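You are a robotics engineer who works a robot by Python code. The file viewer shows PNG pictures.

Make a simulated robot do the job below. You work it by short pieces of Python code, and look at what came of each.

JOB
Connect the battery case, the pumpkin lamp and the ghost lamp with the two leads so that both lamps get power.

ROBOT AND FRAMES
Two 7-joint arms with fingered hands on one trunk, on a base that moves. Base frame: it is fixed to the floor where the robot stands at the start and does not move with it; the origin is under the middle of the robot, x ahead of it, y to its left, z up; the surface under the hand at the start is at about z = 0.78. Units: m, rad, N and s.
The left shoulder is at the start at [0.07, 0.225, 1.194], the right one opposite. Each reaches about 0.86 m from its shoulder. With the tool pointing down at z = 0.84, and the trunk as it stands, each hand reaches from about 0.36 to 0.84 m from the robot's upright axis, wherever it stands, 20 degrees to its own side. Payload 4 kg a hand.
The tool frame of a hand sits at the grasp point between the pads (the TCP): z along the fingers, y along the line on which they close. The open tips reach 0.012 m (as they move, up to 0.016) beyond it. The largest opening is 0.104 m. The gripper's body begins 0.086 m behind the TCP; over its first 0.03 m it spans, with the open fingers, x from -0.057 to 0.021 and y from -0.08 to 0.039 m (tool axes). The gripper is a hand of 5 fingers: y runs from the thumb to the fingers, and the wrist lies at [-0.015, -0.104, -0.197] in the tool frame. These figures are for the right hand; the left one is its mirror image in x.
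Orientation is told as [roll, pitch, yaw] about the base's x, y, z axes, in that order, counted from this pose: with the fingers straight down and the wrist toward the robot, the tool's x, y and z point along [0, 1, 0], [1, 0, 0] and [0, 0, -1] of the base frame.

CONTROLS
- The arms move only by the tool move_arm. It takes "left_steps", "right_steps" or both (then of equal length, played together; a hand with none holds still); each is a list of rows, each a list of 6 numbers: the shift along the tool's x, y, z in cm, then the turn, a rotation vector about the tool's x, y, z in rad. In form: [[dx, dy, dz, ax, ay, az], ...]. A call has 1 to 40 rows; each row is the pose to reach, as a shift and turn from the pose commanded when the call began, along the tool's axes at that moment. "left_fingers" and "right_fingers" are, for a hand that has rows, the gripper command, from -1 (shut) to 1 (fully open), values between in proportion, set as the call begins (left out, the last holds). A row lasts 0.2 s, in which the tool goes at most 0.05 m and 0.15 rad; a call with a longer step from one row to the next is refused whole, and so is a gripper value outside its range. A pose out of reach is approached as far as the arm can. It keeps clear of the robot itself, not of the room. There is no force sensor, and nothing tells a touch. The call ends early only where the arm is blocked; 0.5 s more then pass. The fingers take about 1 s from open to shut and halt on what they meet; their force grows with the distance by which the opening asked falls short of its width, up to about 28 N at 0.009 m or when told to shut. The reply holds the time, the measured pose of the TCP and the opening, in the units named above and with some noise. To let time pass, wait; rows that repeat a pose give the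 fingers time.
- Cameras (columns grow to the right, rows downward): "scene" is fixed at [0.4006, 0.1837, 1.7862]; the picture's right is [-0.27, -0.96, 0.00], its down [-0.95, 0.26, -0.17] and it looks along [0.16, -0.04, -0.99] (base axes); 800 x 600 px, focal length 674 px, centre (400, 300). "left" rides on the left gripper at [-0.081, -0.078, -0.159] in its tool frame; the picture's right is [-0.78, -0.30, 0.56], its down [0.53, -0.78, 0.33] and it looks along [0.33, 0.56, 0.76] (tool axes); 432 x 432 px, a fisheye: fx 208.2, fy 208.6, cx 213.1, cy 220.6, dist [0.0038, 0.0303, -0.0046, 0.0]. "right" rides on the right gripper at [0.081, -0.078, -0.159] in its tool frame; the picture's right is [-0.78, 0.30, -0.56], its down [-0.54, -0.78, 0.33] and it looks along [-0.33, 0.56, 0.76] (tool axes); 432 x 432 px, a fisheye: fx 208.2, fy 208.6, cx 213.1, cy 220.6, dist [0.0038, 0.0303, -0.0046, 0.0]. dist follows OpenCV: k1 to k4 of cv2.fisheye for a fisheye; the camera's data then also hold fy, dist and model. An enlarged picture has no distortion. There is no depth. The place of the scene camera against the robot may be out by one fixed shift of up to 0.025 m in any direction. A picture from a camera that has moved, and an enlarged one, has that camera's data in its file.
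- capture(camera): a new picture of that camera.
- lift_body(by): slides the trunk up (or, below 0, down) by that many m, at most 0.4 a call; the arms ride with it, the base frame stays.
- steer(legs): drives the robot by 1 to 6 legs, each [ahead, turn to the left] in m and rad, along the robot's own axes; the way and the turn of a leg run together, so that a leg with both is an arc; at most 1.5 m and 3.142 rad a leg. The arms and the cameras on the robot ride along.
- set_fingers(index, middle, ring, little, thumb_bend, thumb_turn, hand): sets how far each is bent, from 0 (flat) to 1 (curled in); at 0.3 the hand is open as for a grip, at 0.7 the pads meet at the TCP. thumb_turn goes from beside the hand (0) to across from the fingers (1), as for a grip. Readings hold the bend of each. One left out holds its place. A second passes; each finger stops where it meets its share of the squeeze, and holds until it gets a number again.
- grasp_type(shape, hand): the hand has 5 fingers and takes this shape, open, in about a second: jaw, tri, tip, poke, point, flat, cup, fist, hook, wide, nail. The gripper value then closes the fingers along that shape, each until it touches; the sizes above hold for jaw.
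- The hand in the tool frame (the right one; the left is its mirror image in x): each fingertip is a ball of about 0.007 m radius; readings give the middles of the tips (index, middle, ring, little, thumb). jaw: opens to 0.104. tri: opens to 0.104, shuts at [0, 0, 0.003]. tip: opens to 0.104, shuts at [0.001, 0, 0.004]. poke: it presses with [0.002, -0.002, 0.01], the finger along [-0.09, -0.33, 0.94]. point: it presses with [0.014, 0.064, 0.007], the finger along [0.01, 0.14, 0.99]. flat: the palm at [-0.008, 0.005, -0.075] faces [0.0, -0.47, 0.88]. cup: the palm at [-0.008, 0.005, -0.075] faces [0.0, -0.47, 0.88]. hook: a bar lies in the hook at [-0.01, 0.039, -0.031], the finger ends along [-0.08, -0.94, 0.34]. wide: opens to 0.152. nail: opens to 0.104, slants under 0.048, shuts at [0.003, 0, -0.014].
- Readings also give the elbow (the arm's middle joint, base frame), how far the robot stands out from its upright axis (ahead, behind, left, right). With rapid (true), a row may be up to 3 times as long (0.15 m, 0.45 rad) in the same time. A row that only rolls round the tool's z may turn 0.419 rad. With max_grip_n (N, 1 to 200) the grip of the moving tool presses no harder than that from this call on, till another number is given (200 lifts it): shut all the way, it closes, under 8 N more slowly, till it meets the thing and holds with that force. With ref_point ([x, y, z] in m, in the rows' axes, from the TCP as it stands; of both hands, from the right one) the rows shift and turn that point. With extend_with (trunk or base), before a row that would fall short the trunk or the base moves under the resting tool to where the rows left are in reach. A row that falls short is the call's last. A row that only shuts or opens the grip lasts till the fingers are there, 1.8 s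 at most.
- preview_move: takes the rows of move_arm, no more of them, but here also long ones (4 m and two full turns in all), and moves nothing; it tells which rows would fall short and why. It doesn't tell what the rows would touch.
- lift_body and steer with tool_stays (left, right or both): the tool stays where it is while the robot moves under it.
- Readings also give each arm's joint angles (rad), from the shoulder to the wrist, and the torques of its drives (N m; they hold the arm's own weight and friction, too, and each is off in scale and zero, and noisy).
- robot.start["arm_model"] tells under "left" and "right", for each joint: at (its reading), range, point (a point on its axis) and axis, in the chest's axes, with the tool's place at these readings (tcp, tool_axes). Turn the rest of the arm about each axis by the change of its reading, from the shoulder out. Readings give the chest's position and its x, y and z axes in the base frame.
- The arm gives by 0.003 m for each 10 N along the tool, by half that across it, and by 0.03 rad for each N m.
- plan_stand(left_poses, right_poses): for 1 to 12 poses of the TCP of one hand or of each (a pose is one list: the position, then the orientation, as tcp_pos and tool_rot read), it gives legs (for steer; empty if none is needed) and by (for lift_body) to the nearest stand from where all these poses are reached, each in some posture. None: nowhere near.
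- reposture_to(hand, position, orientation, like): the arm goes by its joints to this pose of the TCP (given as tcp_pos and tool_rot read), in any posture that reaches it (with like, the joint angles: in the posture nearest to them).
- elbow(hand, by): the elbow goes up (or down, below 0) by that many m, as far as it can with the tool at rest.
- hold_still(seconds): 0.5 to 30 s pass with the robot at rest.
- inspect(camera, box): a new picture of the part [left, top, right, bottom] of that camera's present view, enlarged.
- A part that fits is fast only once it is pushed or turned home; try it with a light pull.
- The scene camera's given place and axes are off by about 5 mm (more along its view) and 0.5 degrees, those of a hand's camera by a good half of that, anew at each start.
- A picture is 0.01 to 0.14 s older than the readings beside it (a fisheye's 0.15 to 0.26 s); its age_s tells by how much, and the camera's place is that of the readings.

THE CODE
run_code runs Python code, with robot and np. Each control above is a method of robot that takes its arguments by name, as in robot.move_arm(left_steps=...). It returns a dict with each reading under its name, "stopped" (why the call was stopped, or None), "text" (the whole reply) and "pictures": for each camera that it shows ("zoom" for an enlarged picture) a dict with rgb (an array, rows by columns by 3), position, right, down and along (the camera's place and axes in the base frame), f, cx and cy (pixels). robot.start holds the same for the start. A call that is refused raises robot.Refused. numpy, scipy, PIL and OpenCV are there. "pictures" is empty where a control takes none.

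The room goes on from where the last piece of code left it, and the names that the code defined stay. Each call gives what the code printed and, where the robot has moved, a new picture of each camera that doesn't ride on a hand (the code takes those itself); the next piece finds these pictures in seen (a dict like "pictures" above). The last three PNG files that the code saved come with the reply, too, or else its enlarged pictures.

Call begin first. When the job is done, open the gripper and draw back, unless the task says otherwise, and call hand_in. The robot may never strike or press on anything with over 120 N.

Request:
begin()

```text
The code runs in /workdir/runs/start0.
clock: 0.0
left_tcp_pos: [0.4802, 0.3774, 1.084]
left_tool_rot: [0.0, -0.001, 0.001]
left_finger_gap: 0.1034
left_shape: jaw
left_bend: [0.3, 0.3, 0.3, 0.3, 0.3, 0.97]
left_fingertips: [[-0.0059, 0.0579, 0.0027], [0.011, 0.0587, 0.0039], [0.0286, 0.0602, -0.0004], [0.0429, 0.0564, -0.0187], [-0.0002, -0.059, 0.0019]]
left_joint angles: [0.618, 1.061, -0.037, 2.079, 1.089, -1.756, 0.464]
left_joint torques: [9.95, 7.74, 4.51, 0.42, -0.14, 0.94, 0.03]
left_elbow: [0.1788, 0.5124, 1.0741]
right_tcp_pos: [0.4999, -0.0752, 1.0561]
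right_tool_rot: [0.002, 0.0, 0.001]
right_finger_gap: 0.1036
right_shape: jaw
right_bend: [0.3, 0.3, 0.3, 0.3, 0.3, 0.97]
right_fingertips: [[0.0057, 0.0584, 0.0038], [-0.0111, 0.0583, 0.004], [-0.0273, 0.0592, 0.0], [-0.0421, 0.058, -0.0191], [-0.0005, -0.0594, 0.0018]]
right_joint angles: [1.429, 0.559, -1.215, 2.087, -2.197, 1.777, -1.803]
right_joint torques: [10.19, 1.88, 7.24, -0.84, -0.7, -0.33, -0.05]
right_elbow: [0.3555, -0.3827, 1.1611]
trunk travel left (down, up): [-0.689, 0.251]
robot x, y, heading: [-0.0008, 0.0002, 0.002]
stands out: [0.576, 0.27, 0.592, 0.456]
chest position: [0.0004, -0.0, 1.1941]
chest axes: [[1.0, 0.0, -0.0002], [0.0, 1.0, -0.0001], [0.0002, 0.0001, 1.0]]
at 0 s; pictures: scene
```

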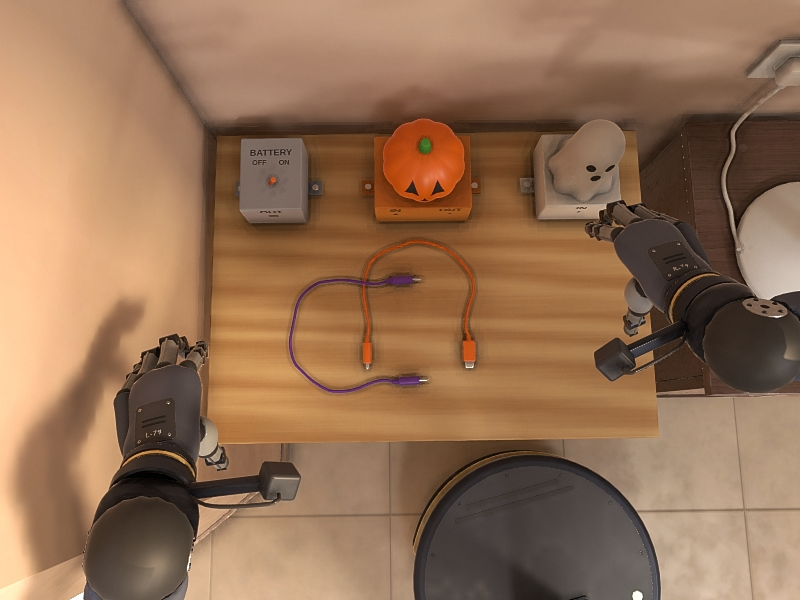

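```python
import cv2, json
from PIL import Image
def save(p,name):
    Image.fromarray(p['rgb']).save(name)
r=robot.inspect(camera='scene',box=[225,120,345,240]); save(r['pictures']['zoom'],'a.png')
r=robot.inspect(camera='scene',box=[355,110,495,240]); save(r['pictures']['zoom'],'b.png')
r=robot.inspect(camera='scene',box=[510,110,650,240]); save(r['pictures']['zoom'],'c.png')
print(r['text'])
print({k:(v if k!='rgb' else v.shape) for k,v in r['pictures']['zoom'].items()})
print(robot.start.keys())
print(robot.start['arm_model'])
print({k:(v if k!='rgb' else v.shape) for k,v in robot.start['pictures']['scene'].items()})
```

```text
4.62 times; it has an f, cx and cy of its own
{'position': array([0.4006, 0.1837, 1.7862]), 'right': array([-0.2675, -0.9636,  0.    ]), 'down': array([-0.9498,  0.2637, -0.1684]), 'along': array([ 0.1623, -0.045 , -0.9857]), 'f': 3108.5, 'cx': -430.8, 'cy': 876.9, 'age_s': 0.088, 'rgb': (600, 800, 3)}
dict_keys(['stopped', 'text', 'clock', 'left_tcp_pos', 'left_tool_rot', 'left_finger_gap', 'left_shape', 'left_bend', 'left_fingertips', 'left_joint angles', 'left_joint torques', 'left_elbow', 'right_tcp_pos', 'right_tool_rot', 'right_finger_gap', 'right_shape', 'right_bend', 'right_fingertips', 'right_joint angles', 'right_joint torques', 'right_elbow', 'trunk travel left (down, up)', 'robot x, y, heading', 'stands out', 'chest position', 'chest axes', 'pictures', 'arm_model'])
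{'left': {'at': [0.61697, 1.06099, -0.03613, 2.07799, 1.08891, -1.75667, 0.46408], 'range': [[-1.15192, 2.96706], [-0.40143, 2.56563], [-2.56563, 2.56563], [0.03491, 2.51327], [-2.86234, 2.86234], [-2.00713, 2.00713], [-3.00197, 3.00197]], 'point': [[0.0698, 0.1549, 0.0001], [0.0698, 0.2249, 0.0001], [0.0978, 0.3113, -0.0393], [0.1796, 0.5126, -0.1201], [0.2513, 0.4841, -0.0546], [0.3759, 0.3915, 0.088], [0.409, 0.3915, 0.044]], 'axis': [[0.0, -1.0, -0.0001], [0.8155, -0.0001, 0.5787], [-0.2824, -0.8729, 0.3978], [0.4754, -0.4875, -0.7323], [-0.5912, 0.4394, -0.6764], [-0.357, -0.8945, -0.2691], [-0.6015, -0.0003, 0.7988]], 'slides': [False, False, False, False, False, False, False], 'tcp': [0.4803, 0.3765, -0.1093], 'tool_axes': [[-0.0007, 1.0, -0.0002], [1.0, 0.0007, -0.0003], [-0.0003, -0.0002, -1.0]]}, 'right': {'at': [1.42995, 0.55851, -1.21475, 2.08706, -2.19772, 1.77692, -1.80205], 'range': [[-1.15192, 2.96706], [-0.40143, 2.56563], [-2.56563, 2.56563], [0.03491, 2.51327], [-2.86234, 2.86234], [-2.00713, 2.00713], [-3.00197, 3.00197]], 'point': [[0.0698, -0.1551, 0.0001], [0.0698, -0.2251, 0.0001], [0.1529, -0.2776, -0.0117], [0.3577, -0.3841, -0.0337], [0.3832, -0.291, -0.0035], [0.3949, -0.0901, 0.0594], [0.428, -0.0901, 0.0155]], 'axis': [[0.0, -1.0, -0.0001], [-0.1403, 0.0001, -0.9901], [0.8396, -0.53, -0.119], [-0.0514, -0.2957, 0.9539], [0.0558, 0.9528, 0.2984], [-0.7773, 0.229, -0.586], [0.602, 0.0, -0.7985]], 'slides': [False, False, False, False, False, False, False], 'tcp': [0.4994, -0.0751, -0.1378], 'tool_axes': [[-0.0002, 1.0, -0.0001], [1.0, 0.0002, 0.0002], [0.0002, -0.0001, -1.0]]}}
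{'position': array([0.4006, 0.1837, 1.7862]), 'right': array([-0.2675, -0.9636,  0.    ]), 'down': array([-0.9498,  0.2637, -0.1684]), 'along': array([ 0.1623, -0.045 , -0.9857]), 'f': 673.5, 'cx': 400.0, 'cy': 300.0, 'age_s': 0.088, 'rgb': (600, 800, 3)}
at 0 s; pictures: a.png, b.png, c.png
```

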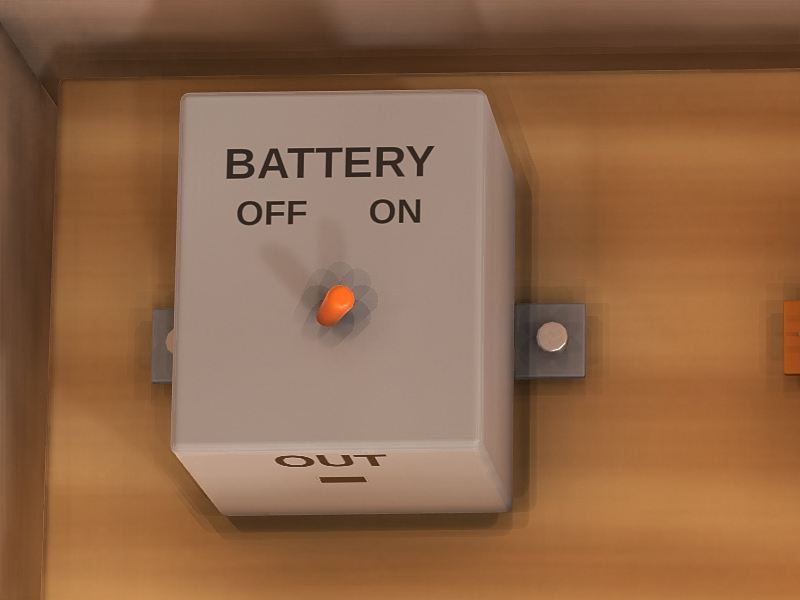

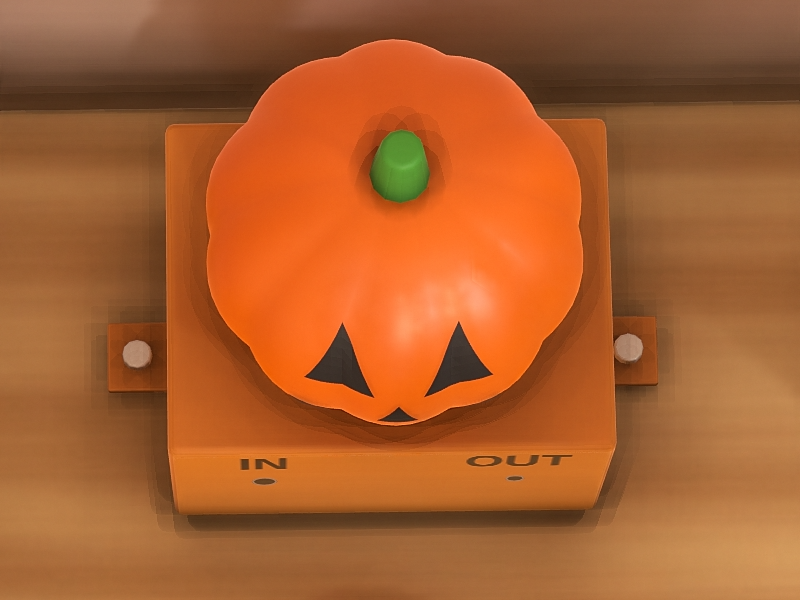

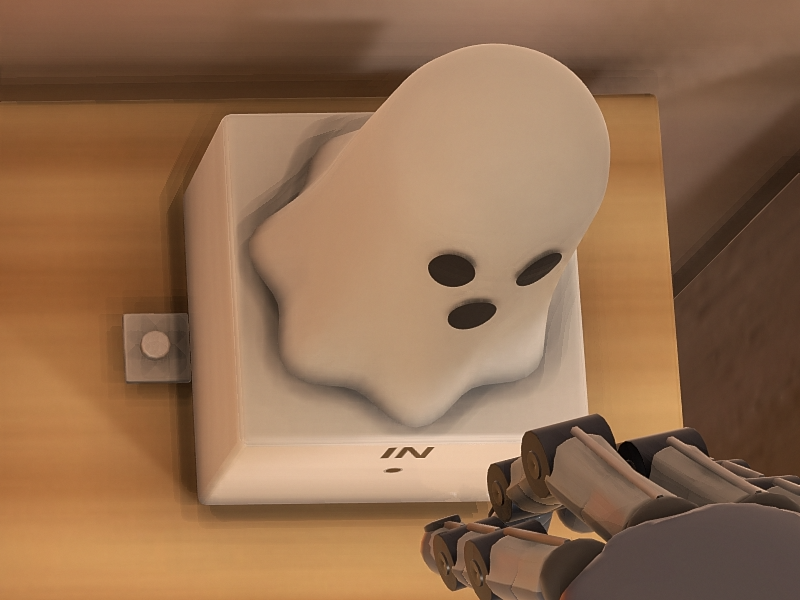

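```python
r=robot.inspect(camera='scene',box=[345,245,465,335]); save(r['pictures']['zoom'],'a.png')
r=robot.inspect(camera='scene',box=[350,315,490,405]); save(r['pictures']['zoom'],'b.png')
r=robot.inspect(camera='scene',box=[270,225,510,405]); save(r['pictures']['zoom'],'c.png')
```

```text
at 0 s; pictures: a.png, b.png, c.png
```

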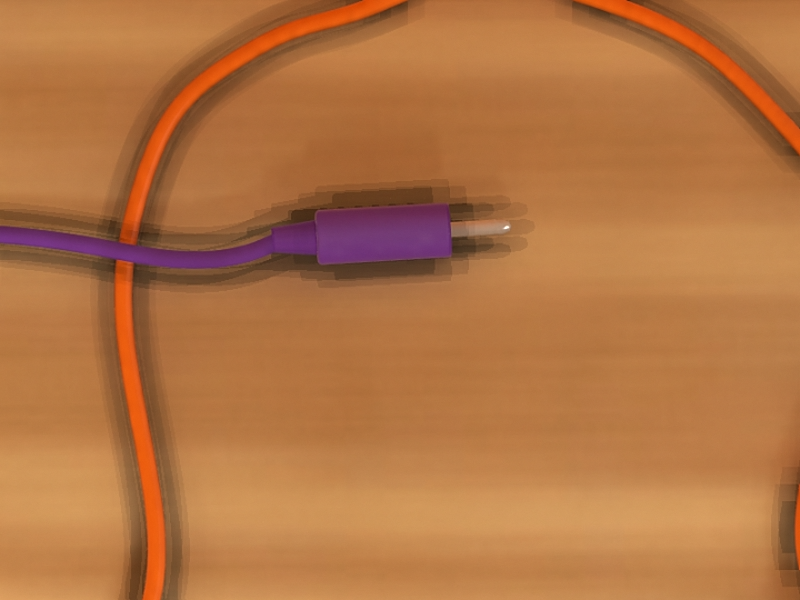

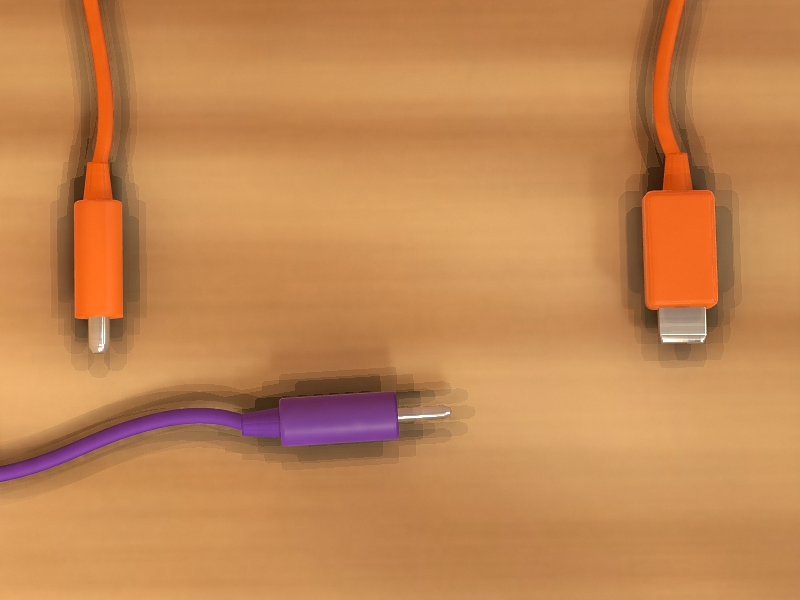

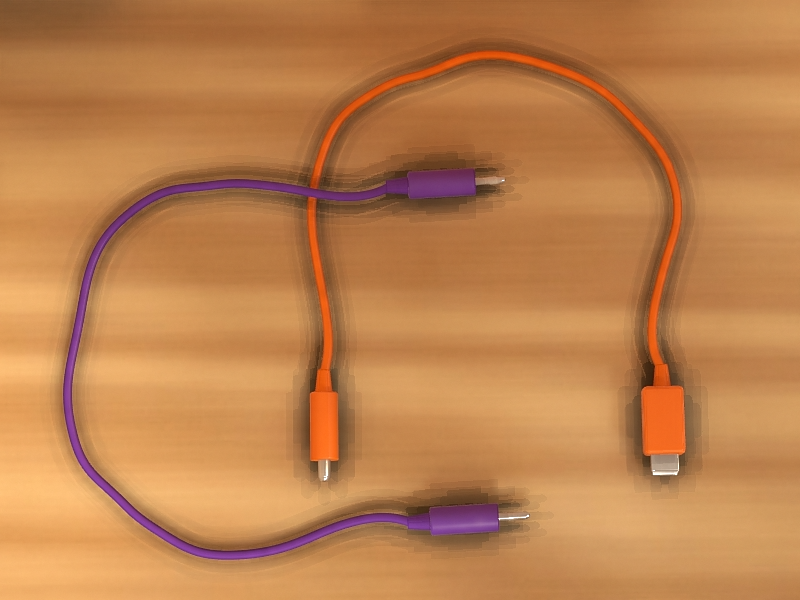

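```python
from scipy.spatial.transform import Rotation as Rot, Slerp
np.set_printoptions(precision=4,suppress=True,linewidth=160)
R0=np.array([[0,1,0],[1,0,0],[0,0,-1]],float).T
def RR(rpy): return Rot.from_euler('xyz',rpy).as_matrix()@R0
def rpy_of(R): return Rot.from_matrix(R@R0.T).as_euler('xyz')
def ray(p,u,v):
    if p.get('dist') is not None and p.get('model') and 'fish' in str(p.get('model')):
        K=np.array([[p['f'],0,p['cx']],[0,p['fy'],p['cy']],[0,0,1.]])
        x,y=cv2.fisheye.undistortPoints(np.array([[[u,v]]],float),K,np.array(p['dist'],float))[0,0]
    else:
        x=(u-p['cx'])/p['f']; y=(v-p['cy'])/p.get('fy',p['f'])
    d=x*np.array(p['right'])+y*np.array(p['down'])+np.array(p['along'])
    return np.array(p['position'],float),d/np.linalg.norm(d)
def onz(p,u,v,z):
    o,d=ray(p,u,v); return o+d*(z-o[2])/d[2]
def proj(p,X):
    X=np.array(X,float)-p['position']
    c=np.array([X@p['right'],X@p['down'],X@p['along']])
    if p.get('dist') is not None and p.get('model') and 'fish' in str(p.get('model')):
        r=np.hypot(c[0],c[1]); th=np.arctan2(r,c[2]); k=p['dist']
        thd=th*(1+k[0]*th**2+k[1]*th**4+k[2]*th**6+k[3]*th**8)
        return np.array([p['f']*thd*c[0]/r+p['cx'],p['fy']*thd*c[1]/r+p['cy']])
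    return np.array([p['f']*c[0]/c[2]+p['cx'],p.get('fy',p['f'])*c[1]/c[2]+p['cy']])
def tri(rays):
    A=np.zeros((3,3));b=np.zeros(3)
    for o,d in rays:
        M=np.eye(3)-np.outer(d,d);A+=M;b+=M@o
    X=np.linalg.solve(A,b)
    return X,[float(np.linalg.norm(np.cross(X-o,d))) for o,d in rays]
S0=robot.start['pictures']['scene']
for n,(u,v) in dict(tFL=(208,444),tFR=(659,437),tBL=(217,136),tBR=(636,130),batL=(252,223),batR=(309,222),pumL=(378,222),pumR=(469,221),ghL=(538,220),usb=(469,351),bar=(367,352),p1=(403,280),p2=(409,380)).items():
    print(n,onz(S0,u,v,0.78))
for c in ['left','right']:
    r=robot.capture(camera=c); p=r['pictures'][c]; print({k:(v if k!='rgb' else v.shape) for k,v in p.items()})
    Image.fromarray(p['rgb']).resize((864,864),Image.LANCZOS).save(c+'.png')
print(r['text'])
```

```text
tFL [0.4355 0.4654 0.78  ]
tFR [ 0.2686 -0.1733  0.78  ]
tBL [0.8972 0.3462 0.78  ]
tBR [ 0.7295 -0.2955  0.78  ]
batL [0.7438 0.3259 0.78  ]
batR [0.7218 0.2406 0.78  ]
pumL [0.6933 0.1378 0.78  ]
pumR [0.6572 0.0018 0.78  ]
ghL [ 0.6301 -0.1015  0.78  ]
usb [0.4641 0.059  0.78  ]
bar [0.5034 0.2064 0.78  ]
p1 [0.5948 0.1251 0.78  ]
p2 [0.4465 0.1571 0.78  ]
{'position': array([0.4032, 0.2957, 1.2431]), 'right': array([-0.2963, -0.7766, -0.556 ]), 'down': array([-0.7771,  0.5345, -0.3323]), 'along': array([ 0.5552,  0.3336, -0.7619]), 'f': 208.2, 'cx': 213.1, 'cy': 220.6, 'fy': 208.6, 'dist': array([ 0.0038,  0.0303, -0.0046,  0.    ]), 'model': 'fisheye', 'age_s': 0.184, 'rgb': (432, 432, 3)}
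{'position': array([0.4223, 0.0057, 1.2149]), 'right': array([ 0.2946, -0.7763,  0.5572]), 'down': array([-0.7768, -0.5343, -0.3335]), 'along': array([ 0.5565, -0.3346, -0.7604]), 'f': 208.2, 'cx': 213.1, 'cy': 220.6, 'fy': 208.6, 'dist': array([ 0.0038,  0.0303, -0.0046,  0.    ]), 'model': 'fisheye', 'age_s': 0.247, 'rgb': (432, 432, 3)}
taken
at 0 s; pictures: left.png, right.png
```

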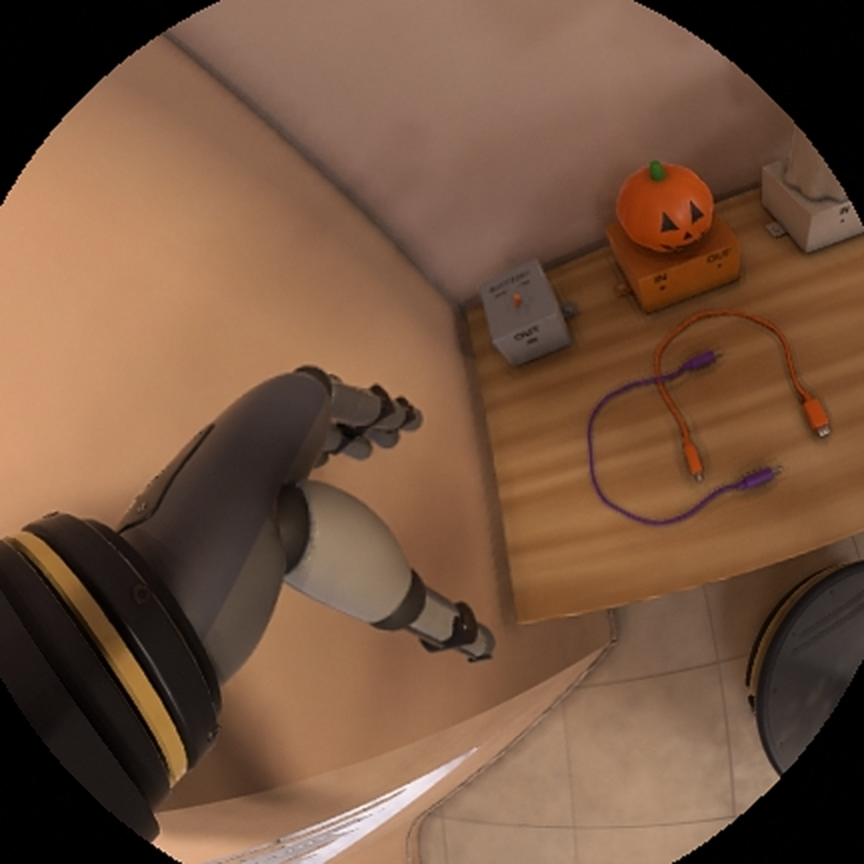

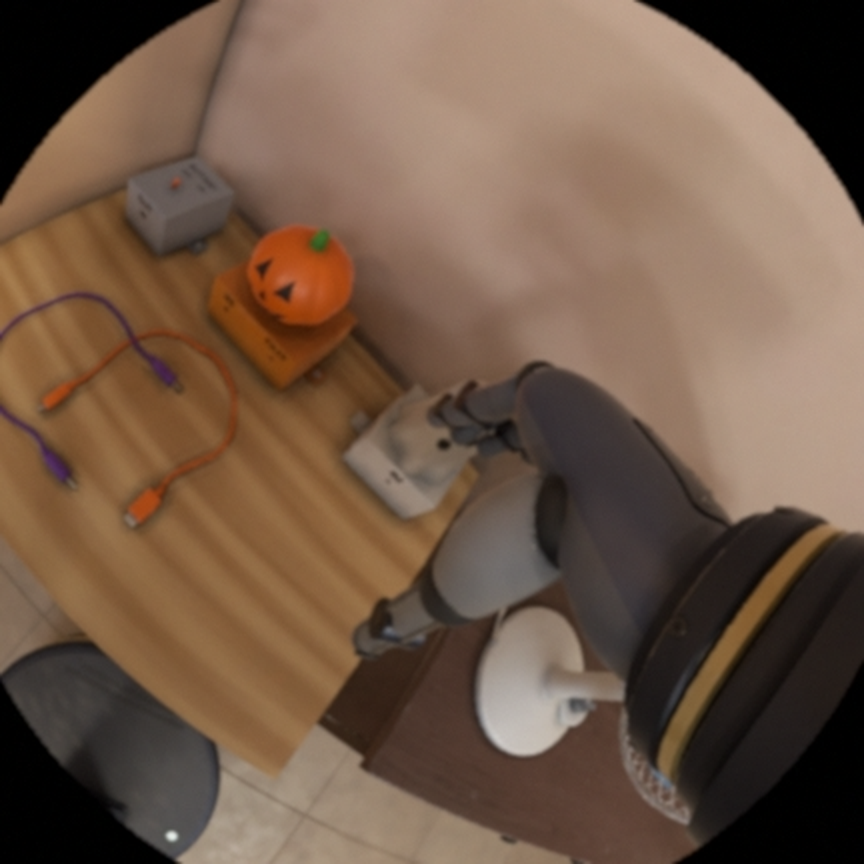

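```python
def zoom(cam,cx,cy,w,name=None,h=None):
    if h is None: h=w*(0.75 if cam=='scene' else 1)
    r=robot.inspect(camera=cam,box=[int(round(cx-w/2)),int(round(cy-h/2)),int(round(cx+w/2)),int(round(cy+h/2))])
    p=r['pictures']['zoom']
    if name: save(p,name)
    return p
A1=zoom('left',262,157,72,'a.png')
A2=zoom('left',337,120,90,'b.png')
A3=zoom('right',200,225,90,'c.png')
print({k:(v if k!='rgb' else v.shape) for k,v in A1.items()})
```

```text
{'position': array([0.4032, 0.2957, 1.2431]), 'right': array([-0.2963, -0.7766, -0.556 ]), 'down': array([-0.7771,  0.5345, -0.3323]), 'along': array([ 0.5552,  0.3336, -0.7619]), 'f': 1042.8, 'cx': -60.6, 'cy': 570.9, 'age_s': 0.184, 'rgb': (432, 432, 3)}
at 0 s; pictures: a.png, b.png, c.png
```

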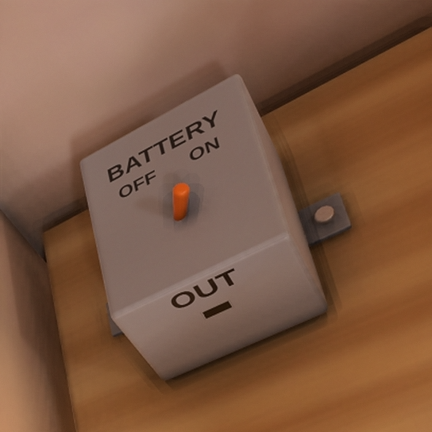

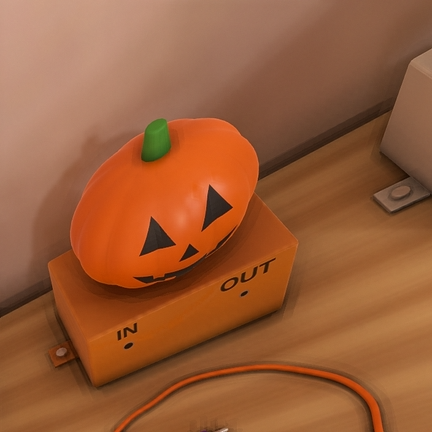

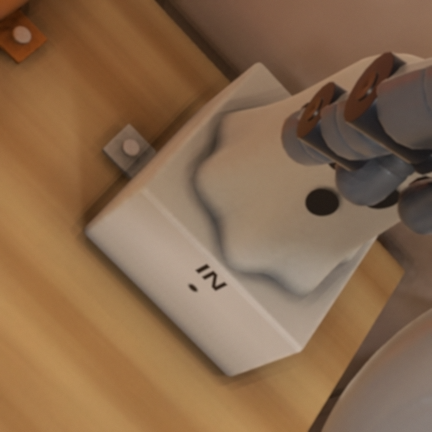

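```python
L0=robot.capture(camera='left')['pictures']['left']; Rr0=robot.capture(camera='right')['pictures']['right']
def blob(p,u,v,rad=25,dark=True):
    g=p['rgb'].astype(float).sum(2)
    u0,v0=int(round(u)),int(round(v))
    y0,y1,x0,x1=max(v0-rad,0),v0+rad+1,max(u0-rad,0),u0+rad+1
    w=g[y0:y1,x0:x1]
    bg=np.median(w); mn=np.percentile(w[max(0,v0-y0-4):v0-y0+5,max(0,u0-x0-4):u0-x0+5],5)
    m=(w<(bg+mn)/2).astype(np.uint8)
    n,lab,st,ce=cv2.connectedComponentsWithStats(m)
    k=1+np.argmin(np.linalg.norm(ce[1:]-[u-x0,v-y0],axis=1))
    return ce[k]+[x0,y0],st[k]
def zat(cam,full,X,w,name=None):
    u,v=proj(full,X); return zoom(cam,u,v,w,name)
def mosaic(ps,name,cols=3,size=None):
    ims=[(p['rgb'] if isinstance(p,dict) else p) for p in ps]
    if size: ims=[cv2.resize(i,(size,int(size*i.shape[0]/i.shape[1])),interpolation=cv2.INTER_CUBIC) for i in ims]
    h=max(i.shape[0] for i in ims); w=max(i.shape[1] for i in ims)
    rows=(len(ims)+cols-1)//cols
    M=np.zeros((rows*h,cols*w,3),np.uint8)
    for k,i in enumerate(ims): M[(k//cols)*h:(k//cols)*h+i.shape[0],(k%cols)*w:(k%cols)*w+i.shape[1]]=i
    Image.fromarray(M).save(name)
SA=zoom('scene',285,180,120,h=120); SB=zoom('scene',425,175,140,h=130); SC=zoom('scene',580,175,140,h=130)
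obs={'bat':[(SA,342,480),(A1,217,310)],'pin':[(SB,264,481),(A2,128,345)],'pout':[(SB,515,478),(A2,244,293)],'gin':[(SC,393,470),(A3,193,288)]}
for k,l in obs.items():
    rs=[]
    for p,u,v in l:
        c,st=blob(p,u,v,rad=30 if k=='bat' else 14); print(k,c,st); rs.append(ray(p,*c))
    print(k,tri(rs))
print('lever base',tri([ray(SA,327,318),ray(A1,179,214)]),'top',tri([ray(SA,341,297),ray(A1,181,189)]))
print('screw bat',tri([ray(SA,552,336),ray(A1,324,214)]),'screw pum',tri([ray(SB,137,353),ray(A2,61,352)]))
print('screw gh',tri([ray(SC,155,344),ray(A2,400,192)]),tri([ray(SC,155,344),ray(A3,131,147)]),tri([ray(A2,400,192),ray(A3,131,147)]))
print('stem',tri([ray(SB,402,150),ray(A2,158,123)]))
print('bat top front R',tri([ray(SA,479,447),ray(A1,287,238)]),'L',tri([ray(SA,174,450),ray(A1,114,316)]))
print('pum top front R',tri([ray(SB,614,445),ray(A2,297,243)]),'L',tri([ray(SB,170,452),ray(A2,79,340)]))
```

```text
bat [341.5331 479.219 ] [  7  27  48   6 242]
bat [216.7778 309.3434] [ 16  21  29  17 198]
bat (array([0.7251, 0.2885, 0.8449]), [0.004047414011100963, 0.004047414011100759])
pin [264.1818 481.0682] [ 4 12 21  6 88]
pin [128.125  345.3438] [10 12  9  6 32]
pin (array([0.6882, 0.1173, 0.8294]), [0.007028060100518322, 0.007028060100518222])
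pout [514.375 477.925] [ 7 12 14  4 40]
pout [244. 293.] [11 12  7  5 21]
pout (array([0.6706, 0.0385, 0.8232]), [0.0075009931238593066, 0.0075009931238590845])
gin [392.7308 469.8462] [ 7 12 15  5 52]
gin [192.6176 287.4412] [10 11  8  6 34]
gin (array([ 0.604 , -0.126 ,  0.8781]), [0.005466823436619269, 0.0054668234366192356])
lever base (array([0.7638, 0.2785, 0.8699]), [0.004043137233443035, 0.0040431372334430405]) top (array([0.7643, 0.2721, 0.8813]), [0.004038427708326334, 0.004038427708326263])
screw bat (array([0.7672, 0.2212, 0.8036]), [0.005206056765416413, 0.005206056765416472]) screw pum (array([0.7506, 0.1437, 0.7969]), [0.0063053000670049075, 0.006305300067004875])
screw gh (array([ 0.6956, -0.0979,  0.7812]), [0.007528228306307985, 0.007528228306307904]) (array([ 0.672 , -0.0824,  0.8385]), [0.003042248247581302, 0.0030422482475813022]) (array([ 0.7015, -0.0905,  0.7874]), [0.0026379488781371504, 0.00263794887813724])
stem (array([0.7323, 0.0631, 0.9583]), [0.006115669467763322, 0.006115669467763307])
bat top front R (array([0.7182, 0.2476, 0.8639]), [0.005371938115277498, 0.005371938115277383]) L (array([0.736 , 0.3279, 0.872 ]), [0.002793997736370803, 0.0027939977363707863])
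pum top front R (array([0.6668, 0.0085, 0.8451]), [0.007554529562009621, 0.007554529562009659]) L (array([0.6961, 0.1478, 0.8625]), [0.009532189528301257, 0.009532189528301233])
at 0 s; pictures: 015_zoom.png, 016_zoom.png, 017_zoom.png
```

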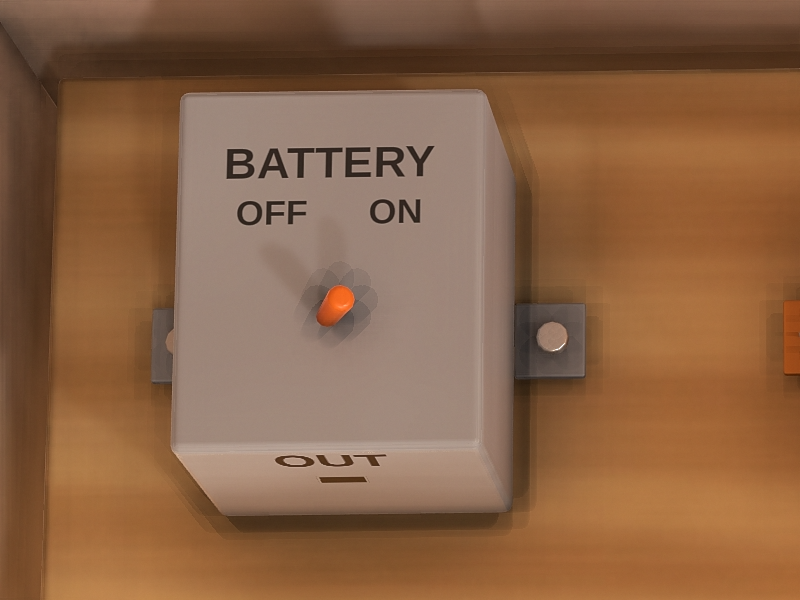

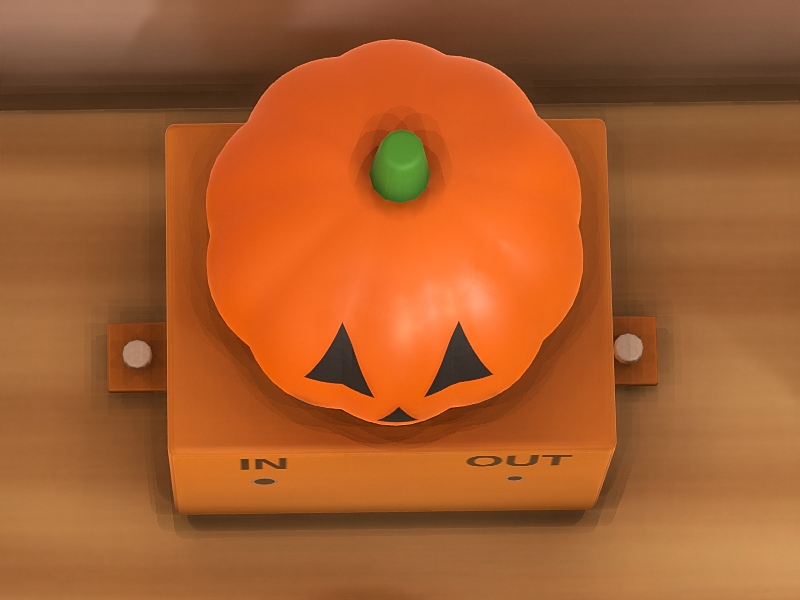

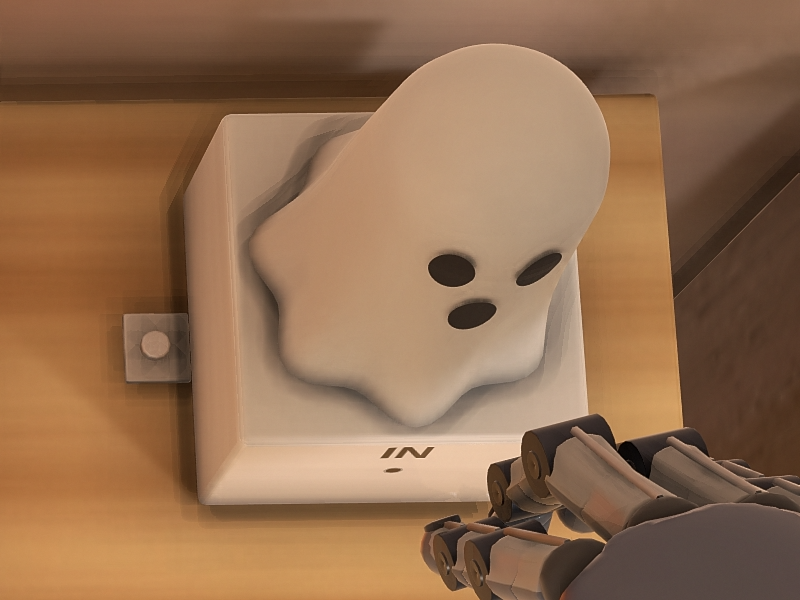

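```python
from scipy.optimize import least_squares
AM=robot.start['arm_model']
TH=np.radians(-14.64)
F=np.array([np.cos(TH),np.sin(TH),0]); Lf=np.array([-np.sin(TH),np.cos(TH),0]); Z=np.array([0,0,1.])
T=np.array([F,Lf,Z]).T
def tb(f,l,z): return T@np.array([f,l,z],float)
def bt(X): return T.T@np.array(X,float)
def fk(h,q,chest=np.array([0,0,1.194]),Rc=np.eye(3)):
    m=AM[h]; R=np.eye(3); t=np.zeros(3); pts=[]
    for i in range(7):
        a=np.array(m['axis'][i]);a/=np.linalg.norm(a); p=np.array(m['point'][i])
        pts.append(R@p+t)
        Ri=Rot.from_rotvec(a*(q[i]-m['at'][i])).as_matrix()
        t=t+R@(p-Ri@p); R=R@Ri
    P=R@np.array(m['tcp'])+t; Rt=R@np.array(m['tool_axes']).T
    return Rc@P+chest,Rc@Rt,np.array(pts)@Rc.T+chest
def iks(h,P,R,n=25,chest=np.array([0,0,1.194]),Rc=np.eye(3),seed=0):
    rng=np.random.default_rng(seed); rg=np.array(AM[h]['range']); out=[]
    for k in range(n):
        q0=rg[:,0]+rng.random(7)*(rg[:,1]-rg[:,0])
        def res(q):
            p,r,_=fk(h,q,chest,Rc); return np.r_[(p-P)*5,Rot.from_matrix(r@R.T).as_rotvec()]
        s=least_squares(res,q0,bounds=(rg[:,0],rg[:,1]),max_nfev=60)
        if s.cost<1e-6:
            out.append((min(np.min(s.x-rg[:,0]),np.min(rg[:,1]-s.x)),s.x,fk(h,s.x,chest,Rc)[2]))
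    out.sort(key=lambda a:-a[0]); return out
for uv in [(285,490),(283,445),(210,540),(210,598)]: print(bt(onz(S0,*uv,0)))
for uv in [(208,444),(659,437),(217,136),(636,130)]: print(bt(onz(S0,*uv,0.78)))
for n,X in dict(bat=[0.7251,0.2885,0.8449],pin=[0.6882,0.1173,0.8294],pout=[0.6706,0.0385,0.8232]).items(): print(n,bt(X))
import time; t0=time.time()
for h,yaw,pts in [('left',75,[(0.61,0.46,0.84),(0.61,0.29,0.83),(0.61,0.2,0.83),(0.61,0.02,0.84)]),('left',-15,[(0.544,0.271,0.79),(0.39,0.265,0.79)]),('left',-105,[(0.435,0.327,0.79),(0.434,0.174,0.79)]),('right',-105,[(0.61,0.29,0.83),(0.61,0.02,0.84)]),('right',75,[(0.435,0.327,0.79),(0.61,0.46,0.84)])]:
    for p in pts:
        o=iks(h,tb(*p),RR([0,0,np.radians(yaw)]),n=10)
        print(h,yaw,p,len(o))
        for m,q,P in o[:2]: print('   ',round(m,2),q.round(2),'elb',bt(P[3]).round(2),'wr',bt(P[5]).round(2))
print(time.time()-t0)
```

```text
[0.1561 0.5772 0.    ]
[0.2693 0.5839 0.    ]
[0.0363 0.7657 0.    ]
[-0.1026  0.7612  0.    ]
[0.3038 0.5604 0.78  ]
[ 0.3037 -0.0998  0.78  ]
[0.7806 0.5618 0.78  ]
[ 0.7805 -0.1015  0.78  ]
bat [0.6286 0.4624 0.8449]
pin [0.6362 0.2874 0.8294]
pout [0.6391 0.2067 0.8232]
left 75 (0.61, 0.46, 0.84) 6
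    0.38 [ 1.25  0.28 -1.39  0.69 -2.48  1.52 -1.35] elb [0.29 0.38 1.1 ] wr [0.59 0.36 1.04]
    0.27 [ 1.21  0.27 -1.26  0.69 -2.59  1.54 -1.39] elb [0.29 0.38 1.09] wr [0.59 0.36 1.04]
left 75 (0.61, 0.29, 0.83) 5
    0.3 [ 1.22  0.04 -1.42  0.76 -2.49  1.71 -1.1 ] elb [0.31 0.31 1.08] wr [0.59 0.19 1.03]
    0.1 [ 1.12  0.01 -1.15  0.76 -2.76  1.76 -1.2 ] elb [0.31 0.3  1.06] wr [0.59 0.19 1.03]
left 75 (0.61, 0.2, 0.83) 5
    0.22 [ 1.22 -0.18 -1.43  0.61 -2.49  1.74 -1.04] elb [0.32 0.24 1.09] wr [0.59 0.1  1.03]
    0.21 [ 1.34 -0.19 -1.82  0.61 -2.07  1.64 -0.95] elb [0.33 0.24 1.12] wr [0.59 0.1  1.03]
left 75 (0.61, 0.02, 0.84) 0
left -15 (0.544, 0.271, 0.79) 3
    0.54 [ 0.4   0.14 -0.33  1.58  0.21 -1.27  0.09] elb [0.14 0.31 0.9 ] wr [0.44 0.29 0.99]
    0.42 [ 1.44  0.57 -2.05  1.58 -2.45  0.7  -1.83] elb [0.24 0.47 1.15] wr [0.44 0.29 0.99]
left -15 (0.39, 0.265, 0.79) 4
    0.39 [-0.05  0.2  -0.22  2.12  0.17 -1.38  0.05] elb [-0.    0.3   0.87] wr [0.29 0.28 0.99]
    0.35 [ 1.47  0.82 -2.22  2.12  0.29 -0.93  1.66] elb [0.18 0.52 1.16] wr [0.29 0.28 0.99]
left -105 (0.435, 0.327, 0.79) 3
    0.73 [ 0.91  0.77 -1.16  1.35  1.79 -1.28 -1.46] elb [0.15 0.5  1.05] wr [0.45 0.43 0.99]
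    0.24 [ 0.54  0.42 -0.32  1.35  1.18 -1.77 -1.5 ] elb [0.14 0.4  0.94] wr [0.45 0.43 0.99]
left -105 (0.434, 0.174, 0.79) 2
    0.46 [ 0.55  0.33 -0.64  1.54  1.19 -1.55 -1.16] elb [0.16 0.37 0.93] wr [0.45 0.28 0.99]
    0.09 [ 0.39 -0.05 -0.15  1.54 -2.44  1.91  1.72] elb [0.15 0.25 0.9 ] wr [0.45 0.28 0.99]
right -105 (0.61, 0.29, 0.83) 0
right -105 (0.61, 0.02, 0.84) 3
    0.03 [ 1.25  0.1  -1.48  0.9  -2.18  1.98 -0.54] elb [ 0.43 -0.13  1.09] wr [0.6  0.12 1.04]
    0.01 [ 0.82 -0.4   0.05  0.9   2.2   1.99 -1.3 ] elb [ 0.32 -0.02  1.  ] wr [0.6  0.12 1.04]
right 75 (0.435, 0.327, 0.79) 3
    0.27 [ 0.91 -0.13 -1.22  1.07  0.97 -0.95 -0.29] elb [ 0.36 -0.07  1.  ] wr [0.45 0.22 0.99]
    0.25 [ 0.85 -0.15 -1.12  1.07  0.89 -1.   -0.34] elb [ 0.35 -0.07  0.99] wr [0.45 0.22 0.99]
right 75 (0.61, 0.46, 0.84) 0
31.166228532791138
at 0 s; pictures: none, as the robot has not moved
```

```python
ST={'r':robot.start}
def upd(r):
    if 'left_tcp_pos' in r: ST['r']=r
    if r.get('stopped'): print('STOPPED:',r['stopped'])
    return r
def pose(h):
    r=ST['r']; return np.array(r[h+'_tcp_pos']),RR(r[h+'_tool_rot'])
def RT(yaw,tilt=0,h='left'):
    # yaw in table frame (deg); tilt: index side raised (deg)
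    s=1 if h=='left' else -1
    return RR([0,0,TH+np.radians(yaw)])@Rot.from_rotvec([0,-s*np.radians(tilt),0]).as_matrix()
def mkrows(P0,Ra,way,ds=0.025,da=0.1):
    rows=[];Pp,Rp=P0,Ra
    for P,R in way:
        rv=Rot.from_matrix(Rp.T@R).as_rotvec()
        n=max(1,int(np.ceil(max(np.linalg.norm(P-Pp)/ds,np.linalg.norm(rv)/da))))
        for k in range(1,n+1):
            Pk=Pp+(P-Pp)*k/n; Rk=Rp@Rot.from_rotvec(rv*k/n).as_matrix()
            rows.append((Pk,Rk))
        Pp,Rp=P,R
    return rows
def relrows(P0,Ra,rows): return [list(map(float,np.r_[Ra.T@(P-P0)*100,Rot.from_matrix(Ra.T@R).as_rotvec()])) for P,R in rows]
def go(h,way,ds=0.025,da=0.1,preview=False,**kw):
    P0,Ra=pose(h); rows=mkrows(P0,Ra,way,ds,da)
    if preview:
        rr=rows if len(rows)<=40 else [rows[int(i)] for i in np.linspace(0,len(rows)-1,40)]
        r=robot.preview_move(**{h+'_steps':relrows(P0,Ra,rr)}); return r
    while rows:
        ch,rows=rows[:40],rows[40:]
        r=upd(robot.move_arm(**{h+'_steps':relrows(P0,Ra,ch)},**kw))
        P0,Ra=ch[-1]
        e=np.linalg.norm(pose(h)[0]-P0)
        if r.get('stopped') or e>0.01:
            print('short by',e, r['text'][:400]); break
    return r
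def show(h):
    P,R=pose(h); r=ST['r']
    print(h,'tcp(table)',bt(P),'rpy',np.degrees(np.array(r[h+'_tool_rot'])-[0,0,TH]).round(1),'gap',r[h+'_finger_gap'],'q',r[h+'_joint angles'],'elb',bt(r[h+'_elbow']).round(3))
def fing(h,v,n=2,**kw):
    return upd(robot.move_arm(**{h+'_steps':[[0]*6]*n,h+'_fingers':v},**kw))
print(RT(0,20).T@Z, RT(0,20)[:,0])
r=go('left',[(tb(0.42,0.36,1.06),RT(0))]); show('left'); print(r['text'])
print(r['pictures'].keys())
ps=[]
for sh in ['tri','tip','nail']:
    upd(robot.grasp_type(shape=sh,hand='left'))
    for v in [-0.4,-0.6,-0.76]:
        r=fing('left',v); print(sh,v,r['left_finger_gap'],r['left_bend'],r['left_fingertips'])
    ps.append(zoom('left',200,235,150))
mosaic(ps,'a.png')
```

```text
[-0.342   0.     -0.9397] [ 0.2375  0.9092 -0.342 ]
left tcp(table) [0.4192 0.3594 1.0605] rpy [-0.1  0.2  0.1] gap 0.1034 q [0.836, 0.829, -0.386, 2.145, 1.016, -1.768, 0.524] elb [0.128 0.513 1.056]
clock: 1.9
left_tcp_pos: [0.4964, 0.2418, 1.0605]
left_tool_rot: [-0.001, 0.003, -0.254]
left_finger_gap: 0.1034
left_shape: jaw
left_bend: [0.3, 0.3, 0.3, 0.3, 0.3, 0.97]
left_fingertips: [[-0.0059, 0.0579, 0.0027], [0.011, 0.0587, 0.0039], [0.0286, 0.0602, -0.0004], [0.0429, 0.0564, -0.0187], [-0.0002, -0.059, 0.0019]]
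left_joint angles: [0.836, 0.829, -0.386, 2.145, 1.016, -1.768, 0.524]
left_joint torques: [12.23, 3.46, 4.83, 0.66, -0.16, 0.98, -0.02]
left_elbow: [0.253, 0.4637, 1.0555]
right_tcp_pos: [0.4999, -0.0748, 1.0561]
right_tool_rot: [0.002, 0.0, 0.001]
right_finger_gap: 0.1036
right_shape: jaw
right_bend: [0.3, 0.3, 0.3, 0.3, 0.3, 0.97]
right_fingertips: [[0.0057, 0.0584, 0.0038], [-0.0111, 0.0583, 0.004], [-0.0273, 0.0592, 0.0], [-0.0421, 0.058, -0.0191], [-0.0005, -0.0594, 0.0018]]
right_joint angles: [1.431, 0.559, -1.215, 2.086, -2.197, 1.777, -1.803]
right_joint torques: [10.17, 2.46, 7.17, -0.52, -0.68, -0.41, -0.07]
right_elbow: [0.3555, -0.3827, 1.1611]
left joints allow a turn about the tool's z of: [3.491, -2.618]
trunk travel left (down, up): [-0.689, 0.251]
robot x, y, heading: [-0.0008, 0.0002, 0.002]
stands out: [0.576, 0.27, 0.544, 0.455]
chest position: [0.0002, 0.0002, 1.1936]
chest axes: [[1.0, 0.0, 0.0], [0.0, 1.0, -0.0004], [0.0, 0.0004, 1.0]]
dict_keys([])
tri -0.4 0.0323 [0.59, 0.58, 0.95, 0.96, 0.57, 1.0] [[-0.0085, 0.0224, 0.0035], [0.0089, 0.0224, 0.0025], [0.0254, -0.007, -0.055], [0.0366, -0.0082, -0.0614], [-0.0006, -0.0228, 0.0017]]
tri -0.6 0.0197 [0.62, 0.62, 0.95, 0.96, 0.63, 1.0] [[-0.0079, 0.018, 0.0043], [0.0099, 0.0178, 0.0036], [0.0252, -0.0069, -0.0567], [0.0359, -0.0077, -0.0623], [0.0001, -0.0179, 0.0028]]
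tri -0.76 0.0105 [0.66, 0.66, 0.95, 0.96, 0.66, 1.0] [[-0.0089, 0.0126, 0.004], [0.0084, 0.0132, 0.0041], [0.0252, -0.0069, -0.0567], [0.0359, -0.0077, -0.0623], [0.0002, -0.012, 0.0036]]
tip -0.4 0.028 [0.58, 0.93, 0.95, 0.96, 0.59, 1.0] [[0.0001, 0.0222, 0.0037], [0.0089, -0.0035, -0.0473], [0.0252, -0.0069, -0.0567], [0.0359, -0.008, -0.0626], [-0.0002, -0.0225, 0.003]]
tip -0.6 0.0191 [0.61, 0.93, 0.95, 0.96, 0.63, 1.0] [[0.0002, 0.0174, 0.0036], [0.0089, -0.0035, -0.0473], [0.0252, -0.0069, -0.0567], [0.0371, -0.0079, -0.0624], [0.0001, -0.0183, 0.0024]]
tip -0.76 0.009 [0.65, 0.93, 0.95, 0.96, 0.66, 1.0] [[-0.0014, 0.0122, 0.0039], [0.0089, -0.0035, -0.0473], [0.0252, -0.0069, -0.0567], [0.0359, -0.008, -0.0608], [0.0001, -0.0133, 0.0027]]
nail -0.4 0.0313 [0.7, 0.93, 0.95, 0.96, 0.5, 1.0] [[-0.0013, 0.0229, -0.0135], [0.0089, -0.0035, -0.0473], [0.0253, -0.0072, -0.0552], [0.0359, -0.0081, -0.0616], [-0.0019, -0.0242, -0.0153]]
nail -0.6 0.0211 [0.72, 0.93, 0.95, 0.96, 0.5, 1.0] [[-0.0033, 0.017, -0.0136], [0.0089, -0.0035, -0.0473], [0.0255, -0.0072, -0.0561], [0.0369, -0.0081, -0.0621], [-0.0017, -0.0174, -0.0146]]
nail -0.76 0.0109 [0.74, 0.93, 0.95, 0.96, 0.5, 1.0] [[-0.0025, 0.0131, -0.014], [0.0089, -0.0035, -0.0473], [0.025, -0.0067, -0.0543], [0.0369, -0.0088, -0.0611], [-0.0042, -0.0141, -0.0155]]
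at 18 s; pictures: scene, a.png
```

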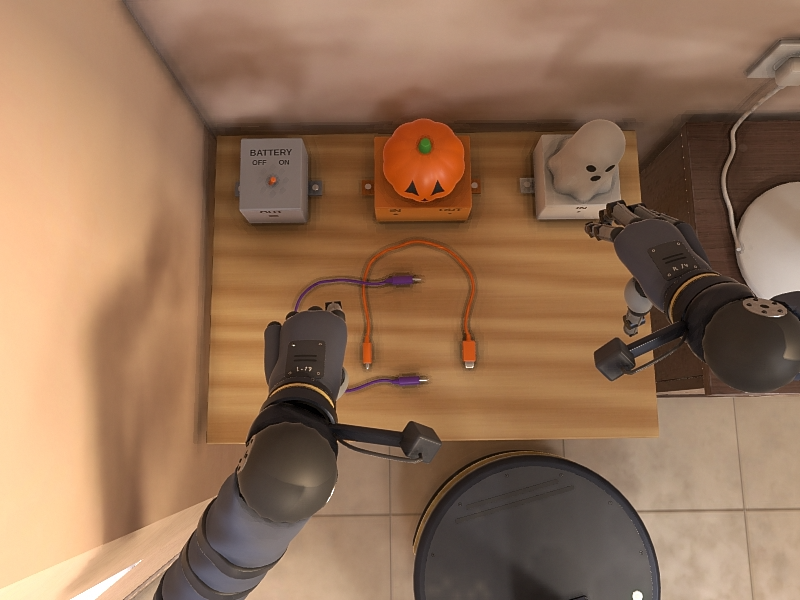

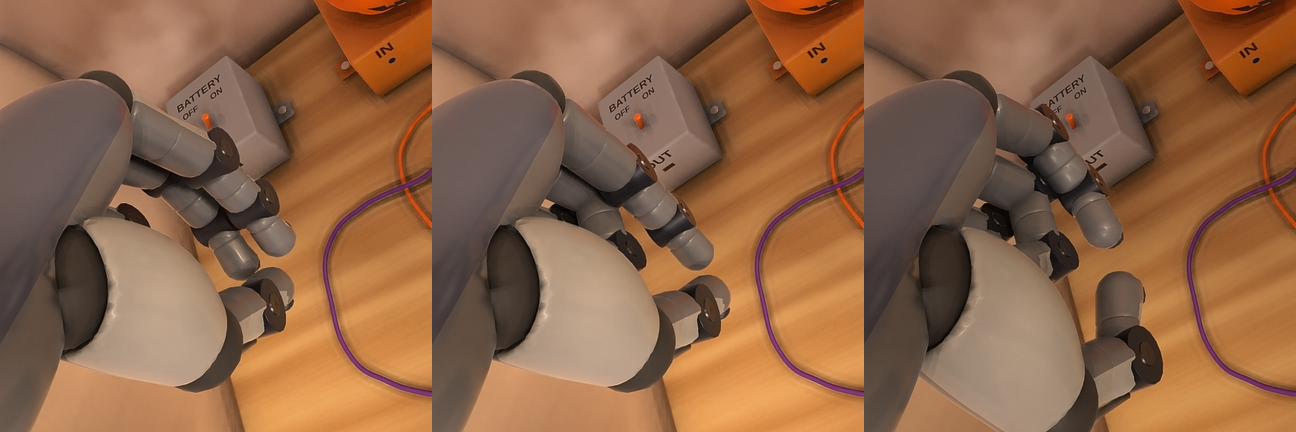

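```python
upd(robot.grasp_type(shape='tri',hand='left'))
r=go('left',[(tb(0.40,0.28,1.04),RT(-100))],left_fingers=-0.4); show('left')
def cap(cam,name=None,k=2):
    p=robot.capture(camera=cam)['pictures'][cam]
    if name: Image.fromarray(p['rgb']).resize((p['rgb'].shape[1]*k,p['rgb'].shape[0]*k),Image.LANCZOS).save(name)
    return p
L1=cap('left','a.png')
```

```text
left tcp(table) [0.4019 0.2809 1.0399] rpy [   0.3    0.2 -100.3] gap 0.0284 q [1.098, 0.717, -0.74, 1.717, 1.869, -1.801, -1.007] elb [0.187 0.496 1.09 ]
at 23 s; pictures: scene, a.png
```

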